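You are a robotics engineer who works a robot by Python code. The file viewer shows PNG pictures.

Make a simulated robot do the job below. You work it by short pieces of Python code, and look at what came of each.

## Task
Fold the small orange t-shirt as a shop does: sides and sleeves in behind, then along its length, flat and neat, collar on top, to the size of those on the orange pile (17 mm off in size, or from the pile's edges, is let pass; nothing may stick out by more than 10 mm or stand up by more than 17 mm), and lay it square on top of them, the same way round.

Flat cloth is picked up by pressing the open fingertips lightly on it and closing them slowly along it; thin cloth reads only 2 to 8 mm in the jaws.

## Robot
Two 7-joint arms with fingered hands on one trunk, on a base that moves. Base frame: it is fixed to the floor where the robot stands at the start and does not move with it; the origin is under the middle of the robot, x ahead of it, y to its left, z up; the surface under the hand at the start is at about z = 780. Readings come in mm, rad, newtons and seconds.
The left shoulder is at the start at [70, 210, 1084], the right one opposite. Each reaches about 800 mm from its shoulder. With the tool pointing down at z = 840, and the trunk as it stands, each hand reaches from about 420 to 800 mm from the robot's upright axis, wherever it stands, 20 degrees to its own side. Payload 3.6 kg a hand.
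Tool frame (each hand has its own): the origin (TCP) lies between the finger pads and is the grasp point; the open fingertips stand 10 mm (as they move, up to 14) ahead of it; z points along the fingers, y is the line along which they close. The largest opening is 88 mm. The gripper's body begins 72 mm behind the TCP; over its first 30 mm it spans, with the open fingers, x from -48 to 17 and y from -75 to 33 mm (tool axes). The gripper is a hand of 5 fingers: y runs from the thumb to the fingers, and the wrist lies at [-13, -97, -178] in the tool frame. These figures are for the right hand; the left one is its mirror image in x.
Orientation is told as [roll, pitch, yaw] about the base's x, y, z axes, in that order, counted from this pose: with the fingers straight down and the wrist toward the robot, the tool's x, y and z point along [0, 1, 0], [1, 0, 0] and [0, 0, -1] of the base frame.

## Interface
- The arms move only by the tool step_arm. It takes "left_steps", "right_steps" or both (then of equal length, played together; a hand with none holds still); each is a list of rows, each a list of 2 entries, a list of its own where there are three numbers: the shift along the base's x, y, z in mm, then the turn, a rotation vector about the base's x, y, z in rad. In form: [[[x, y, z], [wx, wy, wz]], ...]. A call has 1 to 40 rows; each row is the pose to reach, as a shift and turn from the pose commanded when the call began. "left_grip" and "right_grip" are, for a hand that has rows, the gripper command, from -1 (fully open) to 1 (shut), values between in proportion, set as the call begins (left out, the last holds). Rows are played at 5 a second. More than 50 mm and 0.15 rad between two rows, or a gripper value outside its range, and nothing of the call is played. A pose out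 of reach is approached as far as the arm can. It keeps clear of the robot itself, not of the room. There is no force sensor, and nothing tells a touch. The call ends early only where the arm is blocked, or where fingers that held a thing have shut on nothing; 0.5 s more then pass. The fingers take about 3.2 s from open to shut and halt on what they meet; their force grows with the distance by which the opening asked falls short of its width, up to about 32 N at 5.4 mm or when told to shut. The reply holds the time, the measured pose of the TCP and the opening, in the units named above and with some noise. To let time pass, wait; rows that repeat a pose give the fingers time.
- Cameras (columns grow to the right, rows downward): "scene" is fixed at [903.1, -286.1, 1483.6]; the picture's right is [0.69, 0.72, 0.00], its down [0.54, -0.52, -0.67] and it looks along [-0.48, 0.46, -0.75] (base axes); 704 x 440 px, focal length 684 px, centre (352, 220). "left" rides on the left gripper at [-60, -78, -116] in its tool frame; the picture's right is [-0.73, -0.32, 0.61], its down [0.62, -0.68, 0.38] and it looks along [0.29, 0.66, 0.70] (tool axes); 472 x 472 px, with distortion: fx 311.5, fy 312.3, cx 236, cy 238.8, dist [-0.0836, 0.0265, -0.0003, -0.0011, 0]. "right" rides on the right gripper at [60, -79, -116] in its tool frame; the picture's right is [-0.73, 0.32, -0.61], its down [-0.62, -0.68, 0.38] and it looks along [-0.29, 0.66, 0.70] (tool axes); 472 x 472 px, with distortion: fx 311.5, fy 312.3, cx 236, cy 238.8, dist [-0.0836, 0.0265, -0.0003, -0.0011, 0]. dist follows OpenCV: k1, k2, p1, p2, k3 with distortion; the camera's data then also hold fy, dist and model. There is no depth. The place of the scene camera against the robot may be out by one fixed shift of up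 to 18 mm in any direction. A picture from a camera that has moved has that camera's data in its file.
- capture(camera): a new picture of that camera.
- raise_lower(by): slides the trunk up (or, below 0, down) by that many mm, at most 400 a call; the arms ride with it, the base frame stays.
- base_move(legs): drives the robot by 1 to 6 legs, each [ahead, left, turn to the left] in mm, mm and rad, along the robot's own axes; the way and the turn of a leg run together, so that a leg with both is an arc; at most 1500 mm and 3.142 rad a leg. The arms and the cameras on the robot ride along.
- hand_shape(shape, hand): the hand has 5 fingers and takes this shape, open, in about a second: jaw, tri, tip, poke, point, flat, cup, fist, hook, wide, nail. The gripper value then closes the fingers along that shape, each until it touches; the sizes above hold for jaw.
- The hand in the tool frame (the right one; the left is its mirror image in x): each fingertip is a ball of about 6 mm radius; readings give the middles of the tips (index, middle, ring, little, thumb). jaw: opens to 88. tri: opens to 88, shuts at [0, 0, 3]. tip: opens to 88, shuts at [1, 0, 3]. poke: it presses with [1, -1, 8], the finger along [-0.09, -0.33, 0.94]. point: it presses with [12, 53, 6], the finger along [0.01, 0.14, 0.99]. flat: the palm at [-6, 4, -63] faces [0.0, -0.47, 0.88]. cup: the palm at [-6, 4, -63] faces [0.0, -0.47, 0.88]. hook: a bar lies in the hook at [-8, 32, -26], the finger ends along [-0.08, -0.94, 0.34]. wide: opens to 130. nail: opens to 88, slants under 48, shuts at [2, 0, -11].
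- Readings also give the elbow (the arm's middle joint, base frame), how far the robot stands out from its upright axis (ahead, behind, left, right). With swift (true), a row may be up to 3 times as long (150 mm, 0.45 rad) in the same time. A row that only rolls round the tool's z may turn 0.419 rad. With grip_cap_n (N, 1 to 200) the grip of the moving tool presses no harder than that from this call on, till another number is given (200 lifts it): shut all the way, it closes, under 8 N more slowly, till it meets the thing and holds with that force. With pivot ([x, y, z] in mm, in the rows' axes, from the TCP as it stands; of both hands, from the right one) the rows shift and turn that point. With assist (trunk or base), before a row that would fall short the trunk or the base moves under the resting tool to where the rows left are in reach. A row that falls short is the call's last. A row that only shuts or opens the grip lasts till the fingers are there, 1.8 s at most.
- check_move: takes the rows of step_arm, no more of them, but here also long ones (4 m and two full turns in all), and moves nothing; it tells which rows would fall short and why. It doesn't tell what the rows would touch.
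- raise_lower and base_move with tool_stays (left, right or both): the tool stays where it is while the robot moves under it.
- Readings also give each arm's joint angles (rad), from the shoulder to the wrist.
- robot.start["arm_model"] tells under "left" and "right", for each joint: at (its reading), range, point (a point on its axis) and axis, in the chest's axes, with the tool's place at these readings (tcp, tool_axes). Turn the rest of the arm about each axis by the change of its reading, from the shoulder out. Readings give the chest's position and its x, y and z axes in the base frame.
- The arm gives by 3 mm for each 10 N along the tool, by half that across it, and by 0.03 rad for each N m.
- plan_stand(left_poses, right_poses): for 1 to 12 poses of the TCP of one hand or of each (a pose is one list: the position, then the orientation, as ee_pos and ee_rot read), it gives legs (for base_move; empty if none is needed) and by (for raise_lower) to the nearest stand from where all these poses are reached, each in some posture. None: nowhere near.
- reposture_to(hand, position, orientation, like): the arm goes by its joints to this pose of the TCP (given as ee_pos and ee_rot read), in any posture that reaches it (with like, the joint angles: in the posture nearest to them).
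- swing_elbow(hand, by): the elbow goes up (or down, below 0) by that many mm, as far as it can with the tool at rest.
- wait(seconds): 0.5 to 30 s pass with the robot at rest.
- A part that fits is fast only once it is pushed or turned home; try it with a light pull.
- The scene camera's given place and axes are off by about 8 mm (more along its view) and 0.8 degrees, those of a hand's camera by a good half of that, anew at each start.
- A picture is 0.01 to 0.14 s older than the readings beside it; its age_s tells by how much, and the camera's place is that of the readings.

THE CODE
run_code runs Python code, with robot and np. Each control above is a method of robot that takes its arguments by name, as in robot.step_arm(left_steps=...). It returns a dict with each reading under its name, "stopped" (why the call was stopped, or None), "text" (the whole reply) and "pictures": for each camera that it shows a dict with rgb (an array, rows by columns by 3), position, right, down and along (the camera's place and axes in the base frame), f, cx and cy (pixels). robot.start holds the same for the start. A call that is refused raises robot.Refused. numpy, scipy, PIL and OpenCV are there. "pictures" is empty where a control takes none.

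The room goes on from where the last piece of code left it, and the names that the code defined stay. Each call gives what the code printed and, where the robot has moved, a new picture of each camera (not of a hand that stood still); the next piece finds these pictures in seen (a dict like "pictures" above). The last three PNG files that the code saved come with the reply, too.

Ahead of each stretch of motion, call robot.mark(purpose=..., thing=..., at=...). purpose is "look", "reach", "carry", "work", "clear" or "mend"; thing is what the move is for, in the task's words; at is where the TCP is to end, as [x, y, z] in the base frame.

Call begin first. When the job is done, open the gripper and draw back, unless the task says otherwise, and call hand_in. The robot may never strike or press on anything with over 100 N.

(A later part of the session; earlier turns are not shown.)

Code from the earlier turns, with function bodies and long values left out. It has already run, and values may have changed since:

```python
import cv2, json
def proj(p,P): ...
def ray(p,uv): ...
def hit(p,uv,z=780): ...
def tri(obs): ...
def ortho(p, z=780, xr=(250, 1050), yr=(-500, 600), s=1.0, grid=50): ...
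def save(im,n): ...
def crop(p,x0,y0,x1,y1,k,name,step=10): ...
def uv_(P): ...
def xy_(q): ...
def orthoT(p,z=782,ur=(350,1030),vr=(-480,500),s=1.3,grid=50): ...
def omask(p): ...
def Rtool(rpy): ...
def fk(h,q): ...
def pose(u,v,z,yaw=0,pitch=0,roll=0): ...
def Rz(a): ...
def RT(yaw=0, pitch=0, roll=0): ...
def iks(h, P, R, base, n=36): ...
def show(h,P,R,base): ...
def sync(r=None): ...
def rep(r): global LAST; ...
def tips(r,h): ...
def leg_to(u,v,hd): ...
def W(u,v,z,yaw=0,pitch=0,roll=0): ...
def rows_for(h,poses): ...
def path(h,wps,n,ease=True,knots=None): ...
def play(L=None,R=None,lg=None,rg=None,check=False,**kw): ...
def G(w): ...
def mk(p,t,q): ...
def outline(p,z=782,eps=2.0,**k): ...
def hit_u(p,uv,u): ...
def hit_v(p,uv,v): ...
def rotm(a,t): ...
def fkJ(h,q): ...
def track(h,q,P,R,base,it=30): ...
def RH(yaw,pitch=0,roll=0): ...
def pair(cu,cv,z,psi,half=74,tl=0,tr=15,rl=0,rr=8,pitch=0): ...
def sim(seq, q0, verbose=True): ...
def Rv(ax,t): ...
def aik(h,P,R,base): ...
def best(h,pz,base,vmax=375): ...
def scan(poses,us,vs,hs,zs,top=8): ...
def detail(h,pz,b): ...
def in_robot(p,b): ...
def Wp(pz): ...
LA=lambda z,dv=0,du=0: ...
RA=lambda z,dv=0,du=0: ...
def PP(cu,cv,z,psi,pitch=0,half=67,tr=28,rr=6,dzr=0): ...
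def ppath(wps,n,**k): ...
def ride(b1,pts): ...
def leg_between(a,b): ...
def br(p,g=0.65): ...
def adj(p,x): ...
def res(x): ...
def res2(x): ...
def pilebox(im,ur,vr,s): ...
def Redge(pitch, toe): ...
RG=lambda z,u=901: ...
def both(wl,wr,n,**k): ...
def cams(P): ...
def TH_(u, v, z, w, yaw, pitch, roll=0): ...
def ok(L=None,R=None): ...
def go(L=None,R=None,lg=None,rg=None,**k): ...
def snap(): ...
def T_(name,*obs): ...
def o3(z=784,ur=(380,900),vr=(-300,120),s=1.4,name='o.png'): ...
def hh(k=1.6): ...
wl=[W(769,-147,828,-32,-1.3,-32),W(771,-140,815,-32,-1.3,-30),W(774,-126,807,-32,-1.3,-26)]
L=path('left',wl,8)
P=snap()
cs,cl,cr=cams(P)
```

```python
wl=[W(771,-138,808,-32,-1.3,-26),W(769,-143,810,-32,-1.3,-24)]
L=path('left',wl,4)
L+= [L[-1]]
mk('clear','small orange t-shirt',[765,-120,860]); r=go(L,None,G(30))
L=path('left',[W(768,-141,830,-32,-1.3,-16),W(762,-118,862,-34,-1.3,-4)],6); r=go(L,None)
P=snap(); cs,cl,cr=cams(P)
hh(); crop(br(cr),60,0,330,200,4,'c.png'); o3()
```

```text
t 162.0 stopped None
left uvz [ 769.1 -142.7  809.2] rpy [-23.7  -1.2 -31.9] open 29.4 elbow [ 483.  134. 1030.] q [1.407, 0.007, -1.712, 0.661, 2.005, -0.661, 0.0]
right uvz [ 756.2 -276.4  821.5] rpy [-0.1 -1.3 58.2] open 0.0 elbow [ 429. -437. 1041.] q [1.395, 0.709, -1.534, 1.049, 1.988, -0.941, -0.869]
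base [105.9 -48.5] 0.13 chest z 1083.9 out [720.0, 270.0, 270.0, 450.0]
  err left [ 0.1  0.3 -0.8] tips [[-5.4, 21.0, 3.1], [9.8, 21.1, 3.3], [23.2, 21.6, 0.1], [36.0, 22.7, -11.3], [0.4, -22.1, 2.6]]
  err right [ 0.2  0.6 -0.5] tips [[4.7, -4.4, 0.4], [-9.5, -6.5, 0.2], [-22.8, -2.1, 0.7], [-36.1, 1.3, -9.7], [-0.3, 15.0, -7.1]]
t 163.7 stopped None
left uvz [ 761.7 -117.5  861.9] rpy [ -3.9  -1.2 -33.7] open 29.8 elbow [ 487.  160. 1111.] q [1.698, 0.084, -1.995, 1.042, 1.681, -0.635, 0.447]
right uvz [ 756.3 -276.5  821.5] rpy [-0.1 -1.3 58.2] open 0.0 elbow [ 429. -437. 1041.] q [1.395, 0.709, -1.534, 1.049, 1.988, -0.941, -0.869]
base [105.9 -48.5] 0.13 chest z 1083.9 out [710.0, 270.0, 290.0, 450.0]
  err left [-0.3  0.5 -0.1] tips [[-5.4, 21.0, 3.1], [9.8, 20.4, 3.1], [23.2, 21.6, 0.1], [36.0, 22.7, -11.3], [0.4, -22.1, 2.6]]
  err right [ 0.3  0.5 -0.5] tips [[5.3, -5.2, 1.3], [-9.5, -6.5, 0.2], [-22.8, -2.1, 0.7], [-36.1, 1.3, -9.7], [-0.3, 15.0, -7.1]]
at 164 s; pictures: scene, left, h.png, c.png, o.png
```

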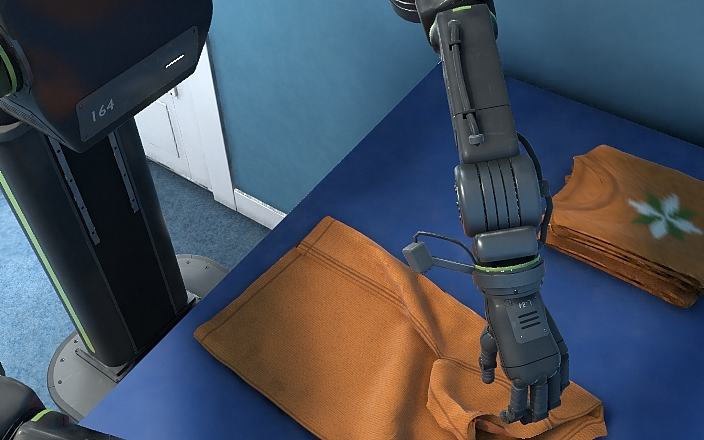

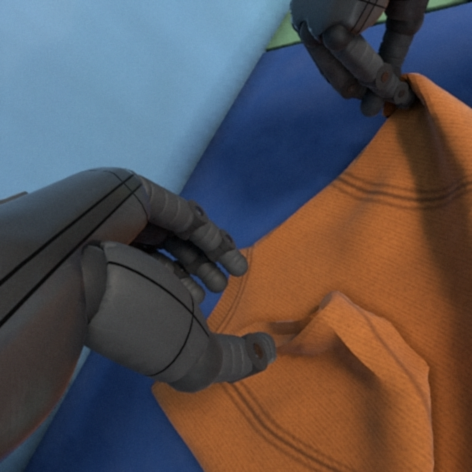

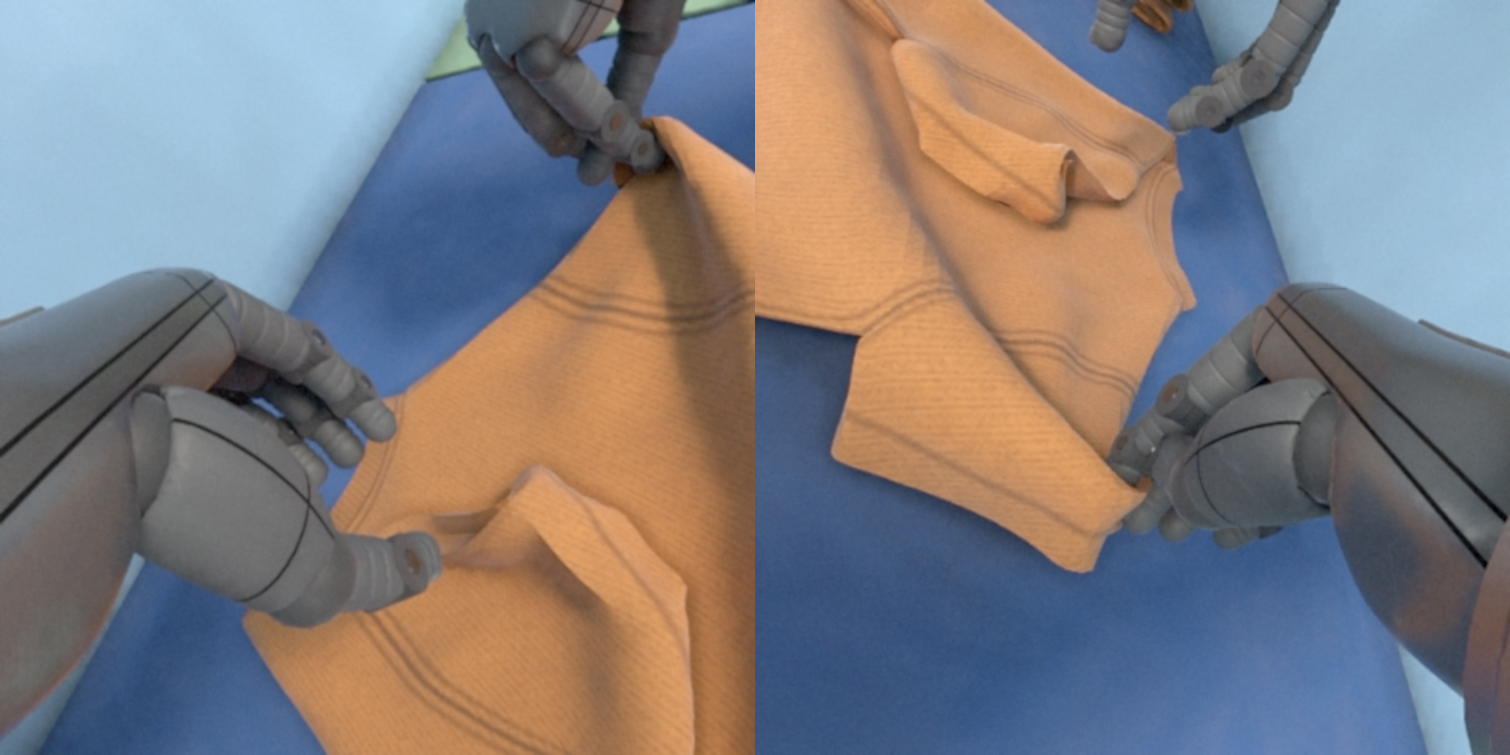

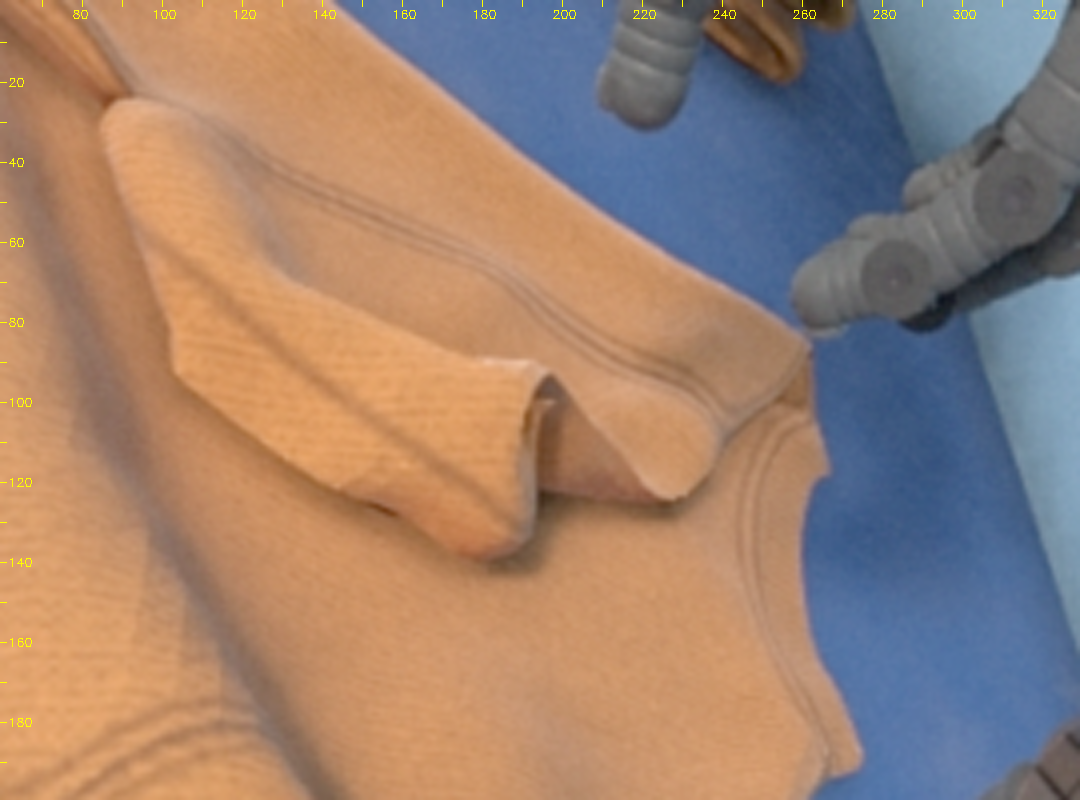

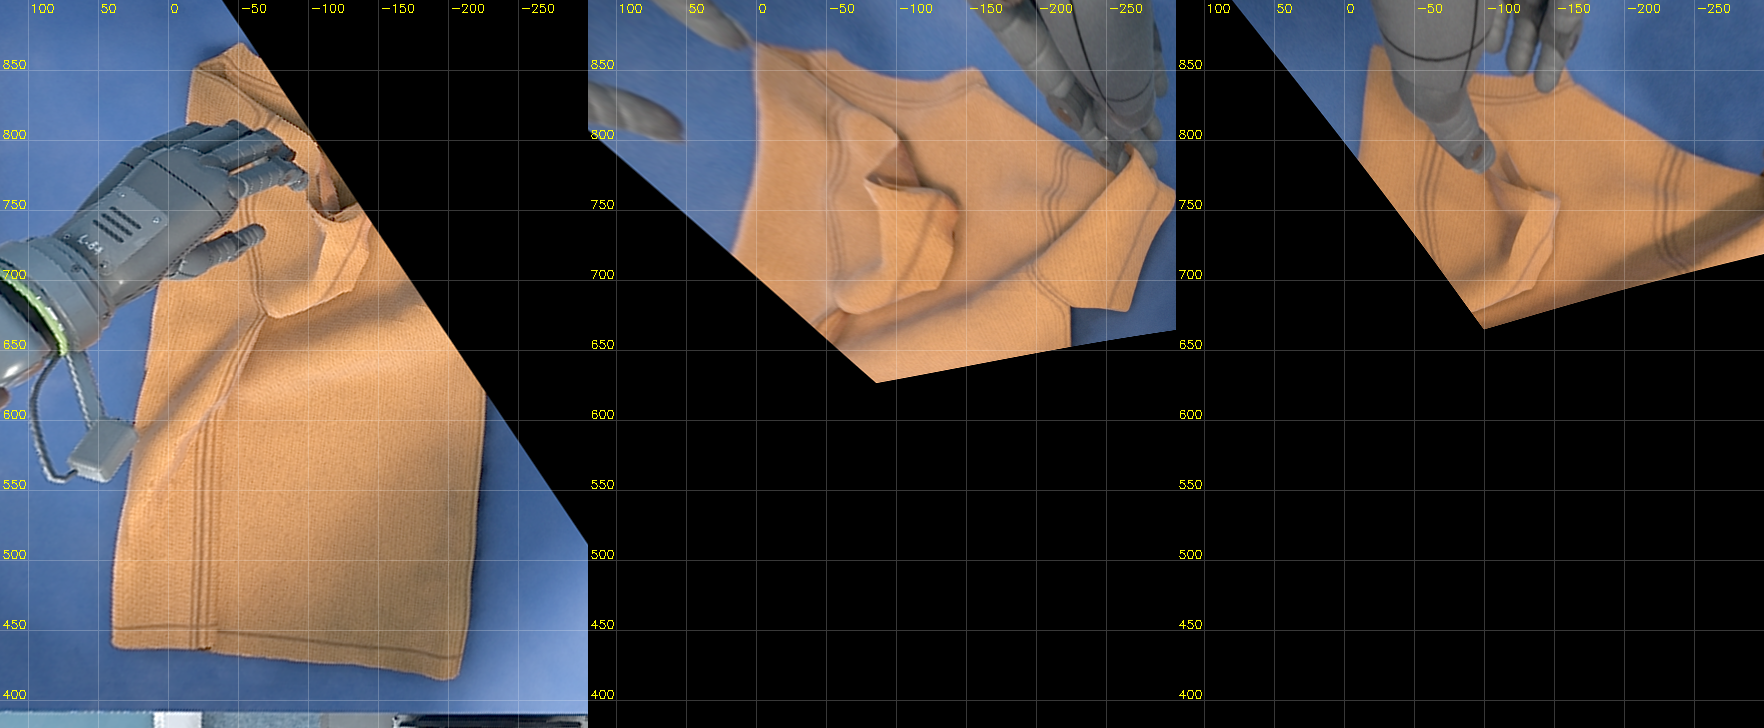

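```python
crop(br(cl),220,260,450,472,4.5,'a.png'); crop(br(cs),400,330,560,440,7,'c.png')
T_('crest',(cr,(196,93)),(cs,(473,421)))
T_('crest',(cr,(196,93)),(cl,(317,313)))
T_('bend',(cr,(103,92)),(cl,(429,367)),(cs,(426,408)))
T_('foot',(cr,(228,124)),(cl,(268,323)))
T_('shoulder',(cr,(262,86)),(cl,(152,387)),(cs,(602,403)))
```

```text
crest [ 746.9 -133.9  818.8] [[1.1, 2.4], [-0.5, -1.7]]
crest [ 745.9 -132.4  819. ] [[-0.0, 0.0], [-0.0, -0.0]]
bend [ 693.7 -133.4  787.2] [[0.8, 2.2], [-0.6, -0.7], [-0.4, -1.5]]
foot [ 790.6 -115.4  794.2] [[-3.8, -0.4], [-3.9, -3.0]]
shoulder [852.2 -28.4 797.3] [[0.9, 0.1], [0.5, 1.0], [-0.2, 0.2]]
at 164 s; pictures: a.png, c.png
```

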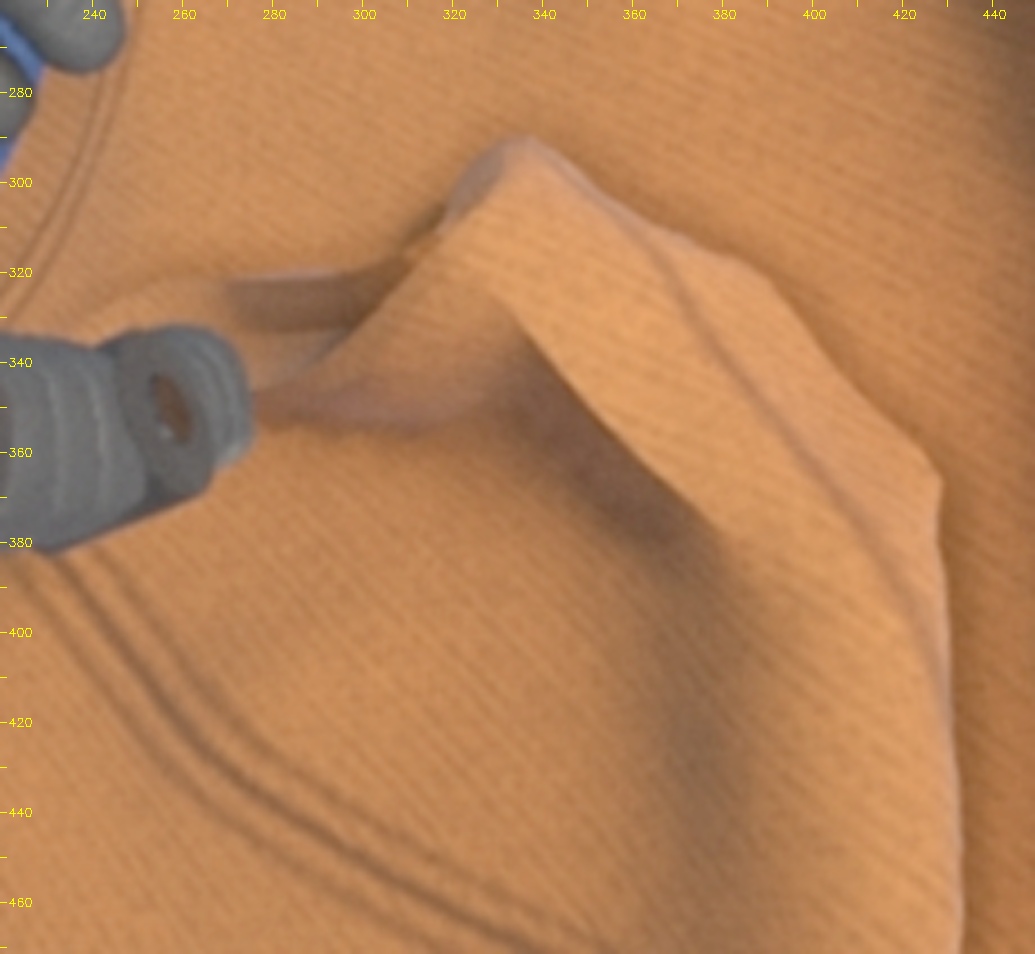

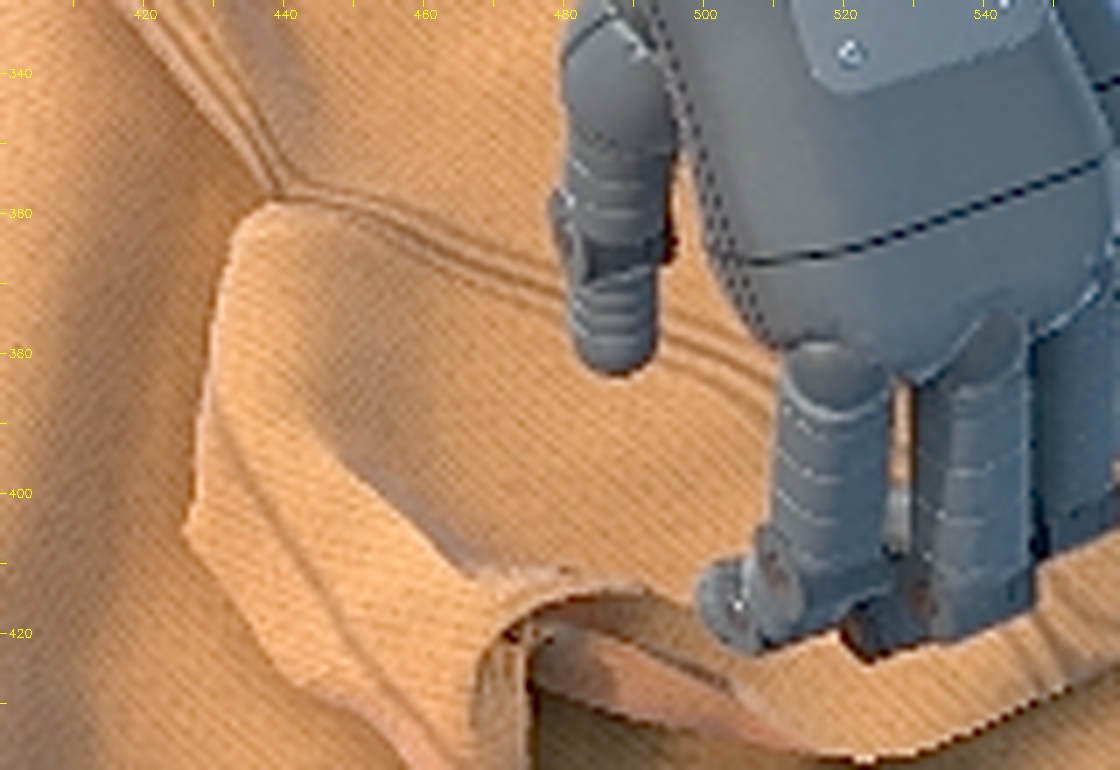

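```python
wl=[W(774,-82,835,-42,-1.3),W(778,-72,806,-45,-1.3),W(778,-72,794,-45,-1.3)]
L=path('left',wl,9); R=path('right',[W(755,-282,817,58,-1.3)],9)
mk('work','small orange t-shirt',[782,-48,794]); r=go(L,R,G(14))
P=snap(); cs,cl,cr=cams(P)
hh(); crop(br(cr),60,0,330,200,4,'c.png')
```

```text
t 165.9 stopped None
left uvz [777.6 -72.1 794.3] rpy [  0.3  -1.2 -44.5] open 13.8 elbow [ 487.  175. 1058.] q [1.513, 0.136, -1.923, 0.902, 1.78, -0.585, -0.049]
right uvz [ 755.4 -281.5  817.1] rpy [-0.1 -1.3 58.2] open 0.0 elbow [ 427. -438. 1043.] q [1.398, 0.714, -1.566, 1.038, 2.023, -0.925, -0.897]
base [105.9 -48.5] 0.13 chest z 1085.9 out [720.0, 270.0, 300.0, 450.0]
  err left [-0.4 -0.1  0.3] tips [[-4.5, 12.6, 3.9], [8.8, 13.1, 2.3], [23.2, 13.9, -0.1], [36.0, 14.4, -11.2], [-0.6, -14.2, 2.5]]
  err right [0.4 0.5 0.1] tips [[5.3, -5.2, 1.3], [-9.5, -6.5, 0.2], [-22.8, -2.1, 0.7], [-36.1, 1.3, -9.7], [-0.3, 15.0, -7.1]]
at 166 s; pictures: scene, right, left, h.png, c.png
```

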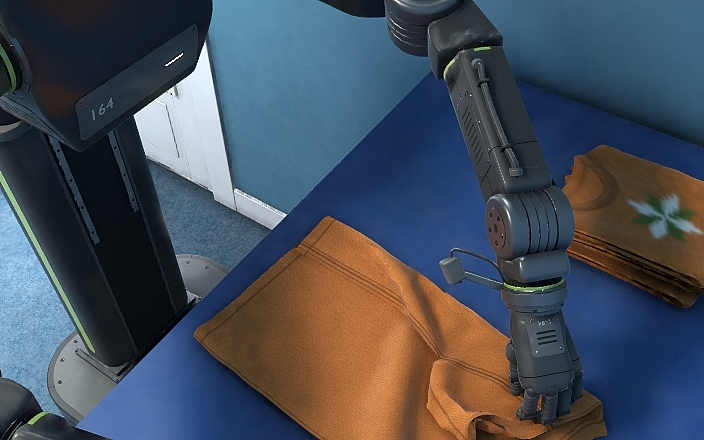

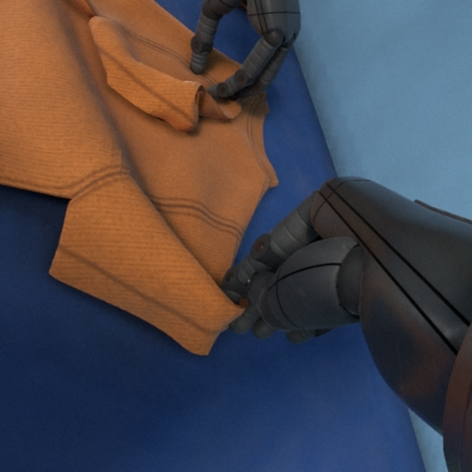

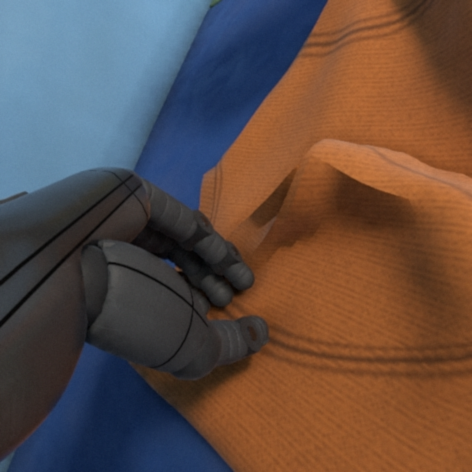

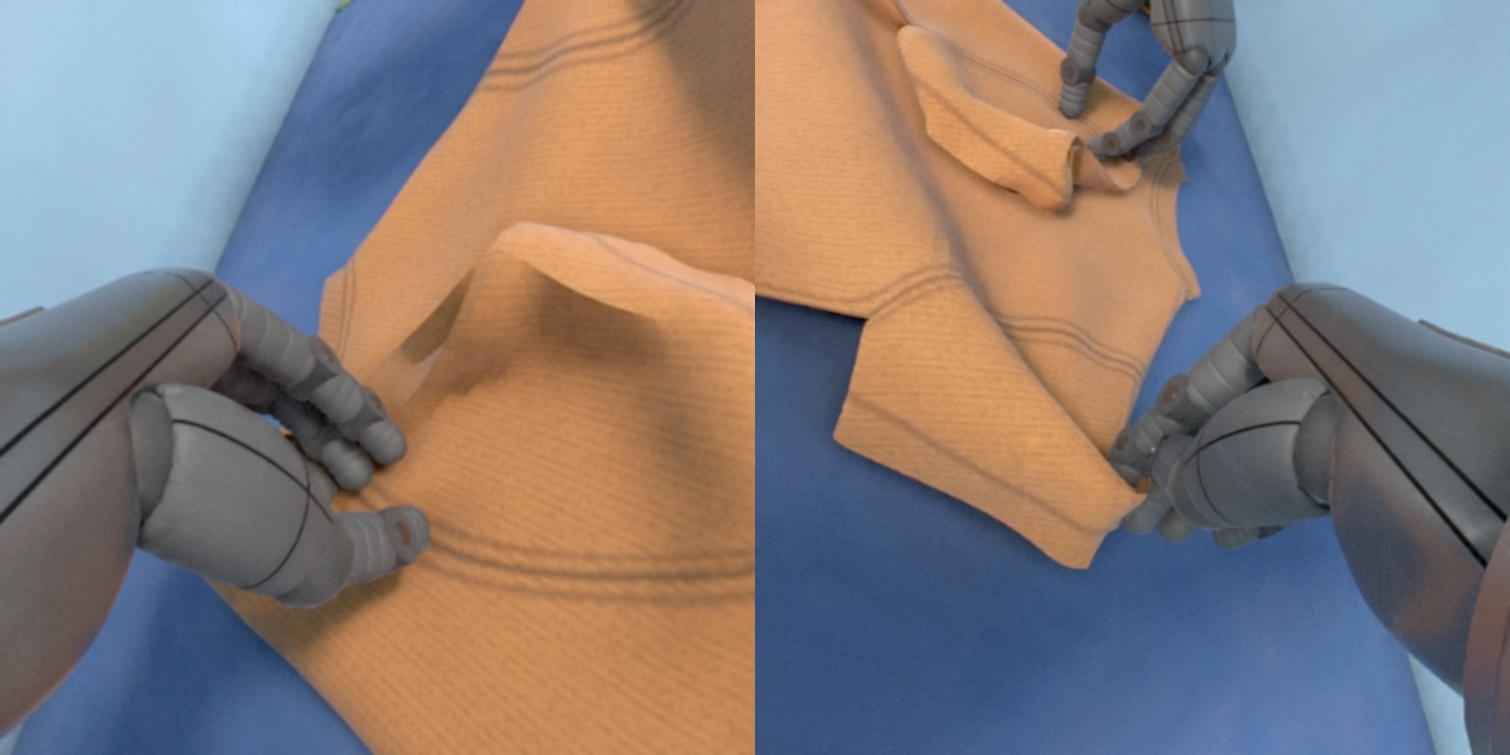

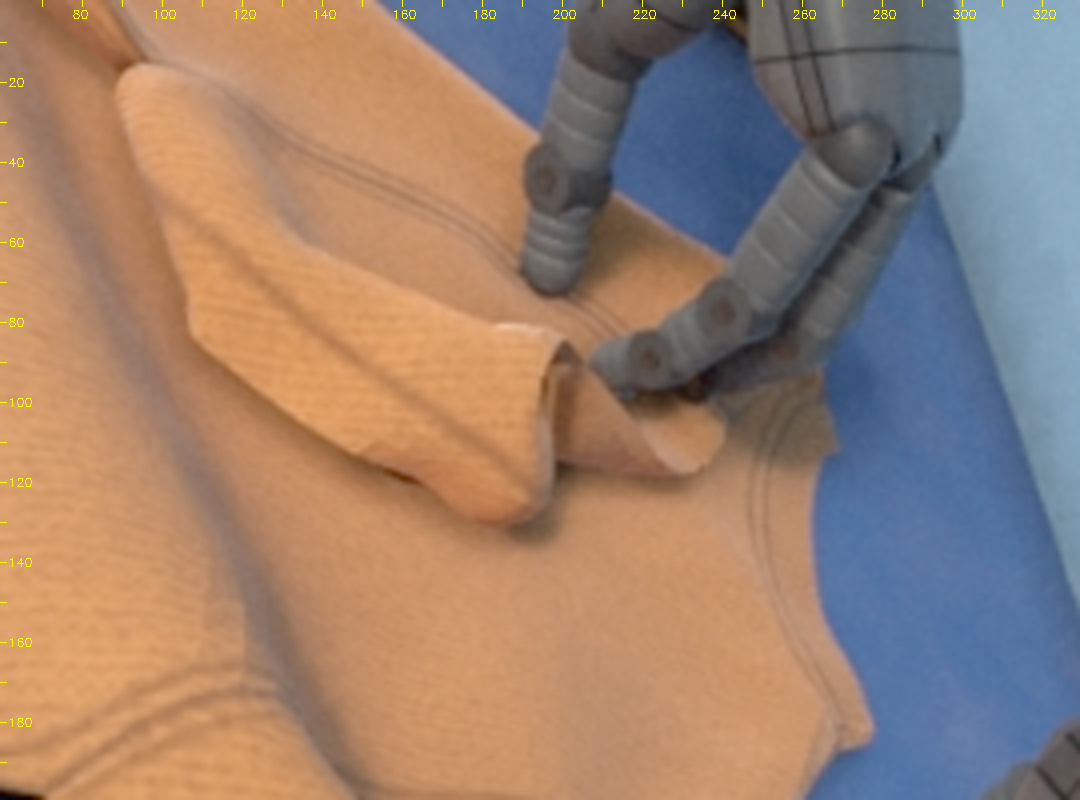

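```python
L=path('left',[W(779,-66,793.2,-45,-1.3),W(783,-47,793.2,-45,-1.3)],6)
r=go(L,None)
P=snap(); cs,cl,cr=cams(P)
hh(); crop(br(cr),60,0,330,200,4,'c.png'); o3()
```

```text
t 169.7 stopped None
left uvz [782.5 -46.9 793.5] rpy [  0.3  -1.2 -44.5] open 10.5 elbow [ 485.  193. 1056.] q [1.501, 0.194, -1.894, 0.916, 1.787, -0.595, -0.11]
right uvz [ 755.3 -281.5  817.2] rpy [-0.1 -1.3 58.2] open 0.0 elbow [ 427. -438. 1043.] q [1.398, 0.714, -1.566, 1.038, 2.023, -0.925, -0.897]
base [105.9 -48.5] 0.13 chest z 1085.9 out [720.0, 270.0, 320.0, 450.0]
  err left [-0.5  0.1  0.3] tips [[-5.4, 10.2, 2.4], [8.9, 9.8, 3.2], [23.4, 6.5, 0.6], [36.2, 6.7, -10.5], [0.5, -8.9, 1.1]]
  err right [0.3 0.5 0.2] tips [[5.3, -5.2, 1.3], [-9.5, -6.5, 0.2], [-22.8, -2.1, 0.7], [-36.1, 1.3, -9.7], [-0.3, 15.0, -7.1]]
at 170 s; pictures: scene, left, h.png, c.png, o.png
```

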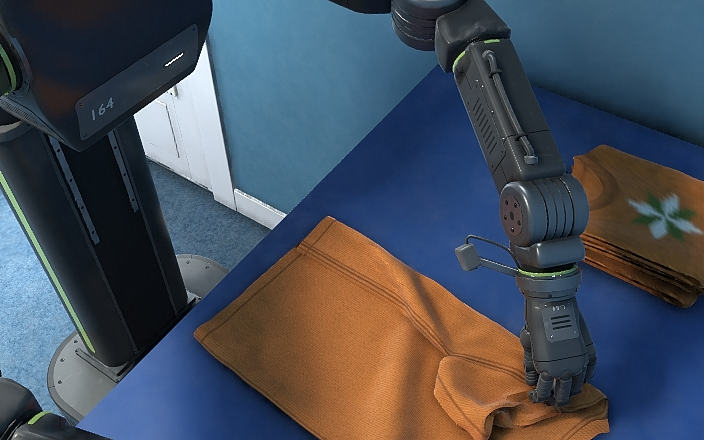

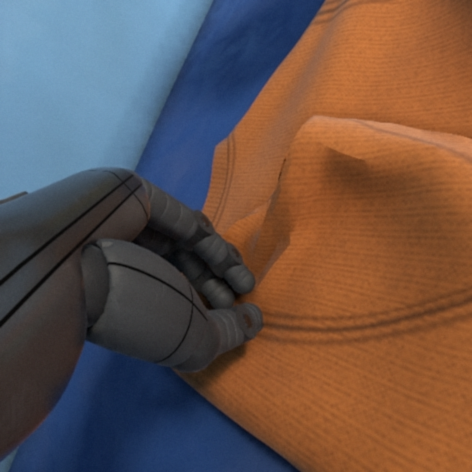

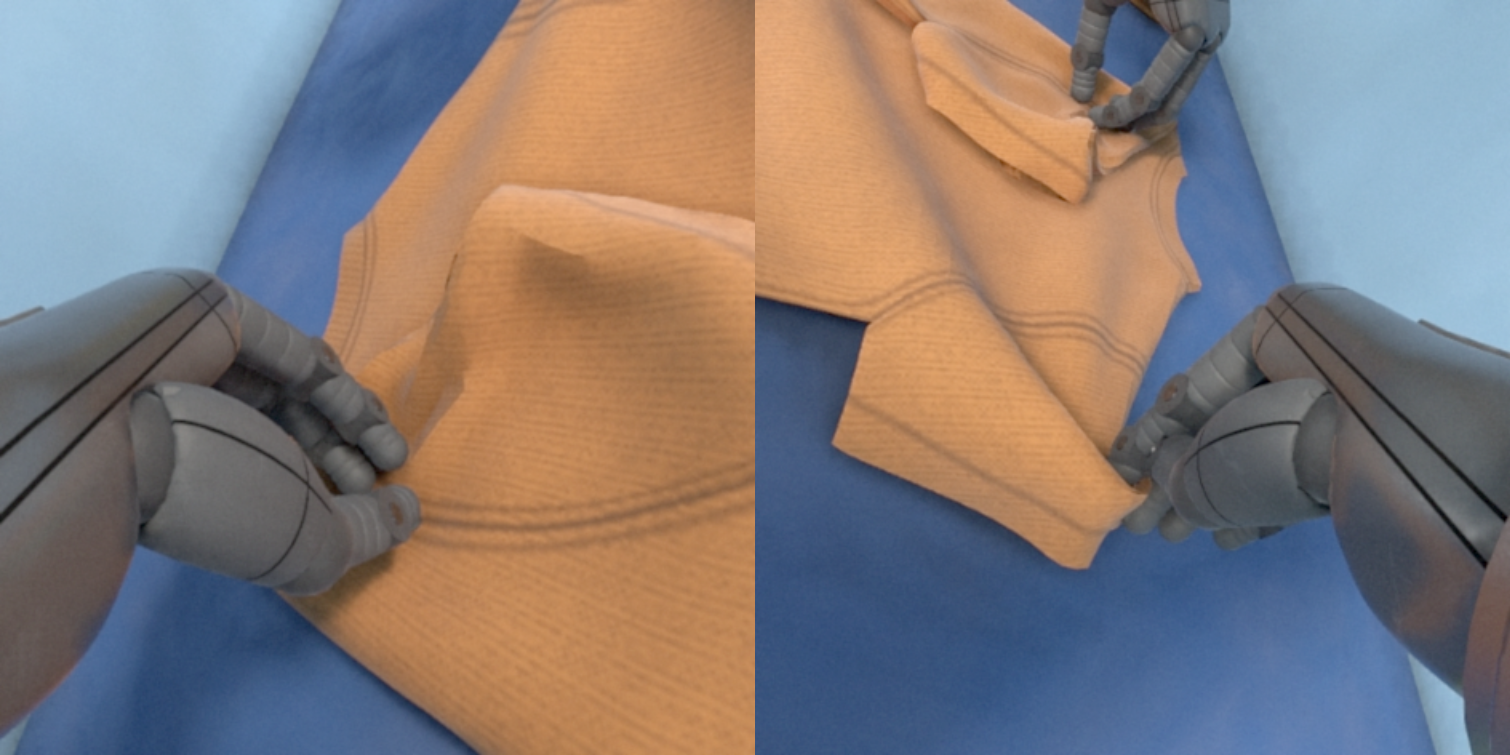

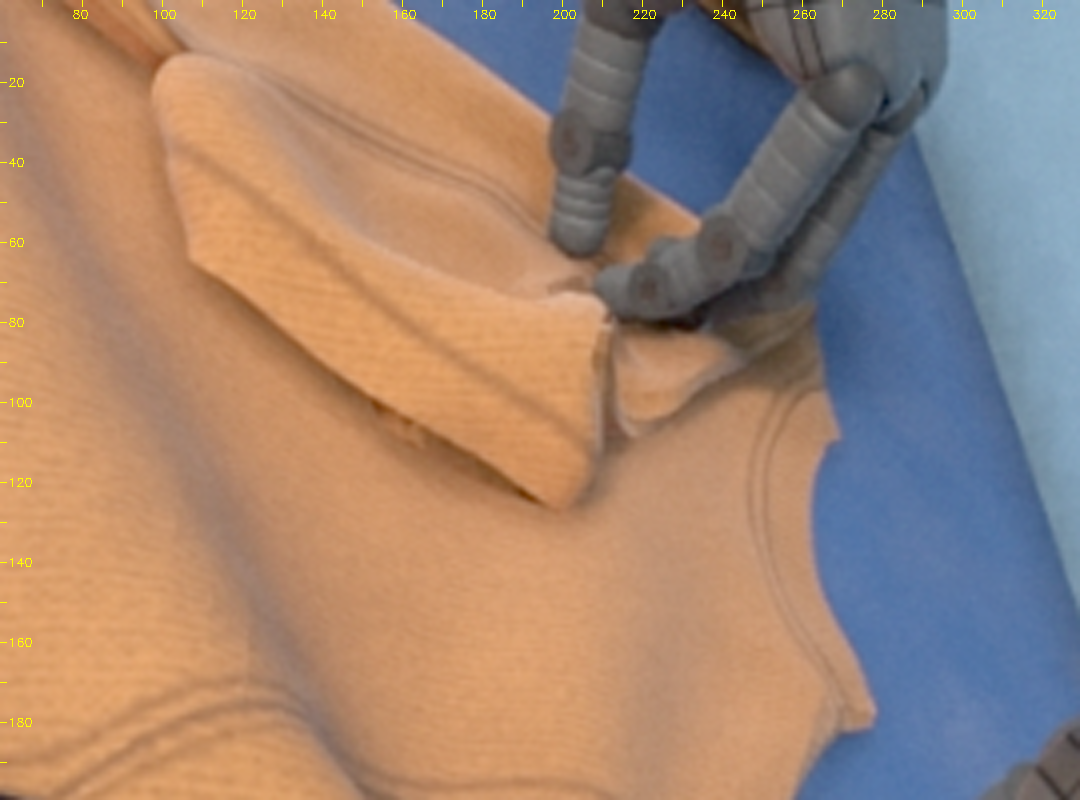

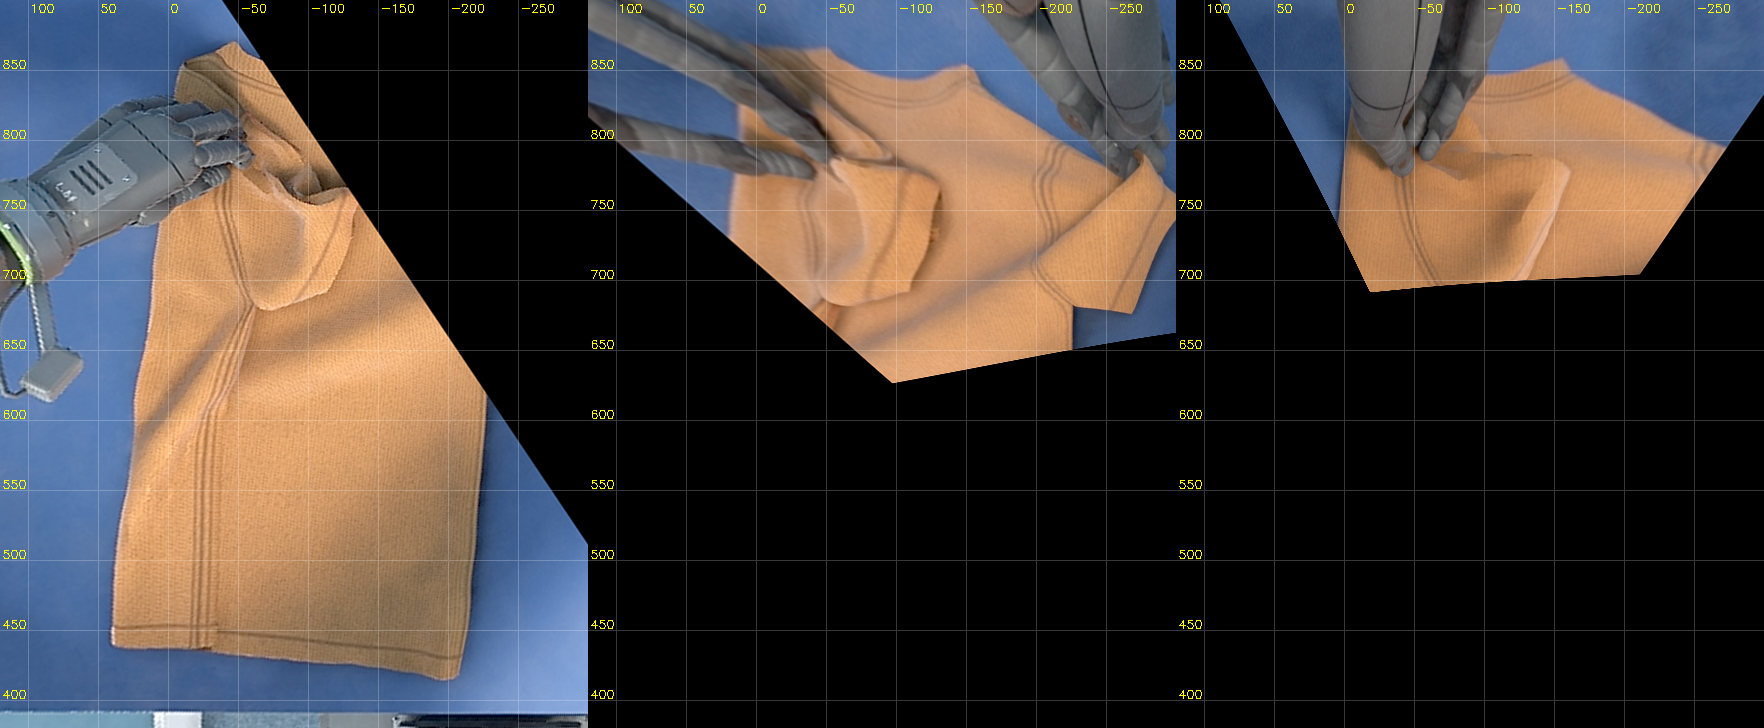

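```python
wl=[W(780,-50,808,-44,-1.3),W(757,-82,822,-38,-1.3),W(745,-100,812,-34,-1.3),W(741,-112,797,-32,-1.3),W(735,-132,795,-30,-1.3)]
L=path('left',wl,12)
mk('work','small orange t-shirt',[735,-132,795]); r=go(L,None,G(14))
L=path('left',[W(734,-132,815,-30,-1.3),W(725,-60,875,-36,-1.3),W(705,75,900,-48,-1.3)],12)
mk('clear','small orange t-shirt',[705,75,900]); r=go(L,None,G(40))
P=snap(); cs,cl,cr=cams(P)
hh(); crop(br(cr),60,0,330,200,4,'c.png'); o3()
```

```text
t 173.0 stopped None
left uvz [ 734.5 -131.6  795.3] rpy [  0.3  -1.1 -29.9] open 13.9 elbow [ 488.  148. 1082.] q [1.609, 0.044, -2.042, 1.14, 1.269, -0.639, 0.871]
right uvz [ 755.3 -281.5  817.3] rpy [-0.1 -1.3 58.2] open 0.0 elbow [ 427. -439. 1042.] q [1.405, 0.716, -1.566, 1.042, 2.021, -0.93, -0.892]
base [105.9 -48.5] 0.13 chest z 1082.9 out [700.0, 270.0, 280.0, 450.0]
  err left [-0.5  0.4  0.3] tips [[-5.3, 12.8, 3.1], [8.6, 13.3, 3.1], [23.3, 13.9, 0.0], [36.5, 15.2, -10.4], [0.0, -13.6, 2.5]]
  err right [0.3 0.5 0.3] tips [[4.8, -5.4, -0.3], [-9.5, -6.5, 0.2], [-22.8, -2.1, 0.7], [-36.1, 1.3, -9.7], [-0.3, 15.0, -7.1]]
t 176.5 stopped None
left uvz [704.3  74.9 899.8] rpy [  0.1  -1.3 -47.5] open 39.3 elbow [ 423.  347. 1123.] q [1.768, 0.738, -1.876, 1.585, 1.728, -0.728, -0.024]
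right uvz [ 754.8 -280.8  817.1] rpy [-0.1 -1.3 58.2] open 0.0 elbow [ 427. -439. 1042.] q [1.401, 0.716, -1.566, 1.044, 2.021, -0.929, -0.894]
base [105.9 -48.5] 0.13 chest z 1083.7 out [700.0, 270.0, 470.0, 450.0]
  err left [-0.7 -0.1 -0.2] tips [[-5.4, 25.4, 3.0], [9.1, 25.9, 3.0], [22.9, 26.3, -0.2], [36.2, 28.0, -9.2], [-0.2, -26.7, 1.9]]
  err right [-0.2  1.2  0.1] tips [[4.8, -5.4, -0.3], [-9.5, -6.5, 0.2], [-22.8, -2.1, 0.7], [-36.1, 1.3, -9.7], [-0.3, 15.0, -7.1]]
at 177 s; pictures: scene, left, h.png, c.png, o.png
```

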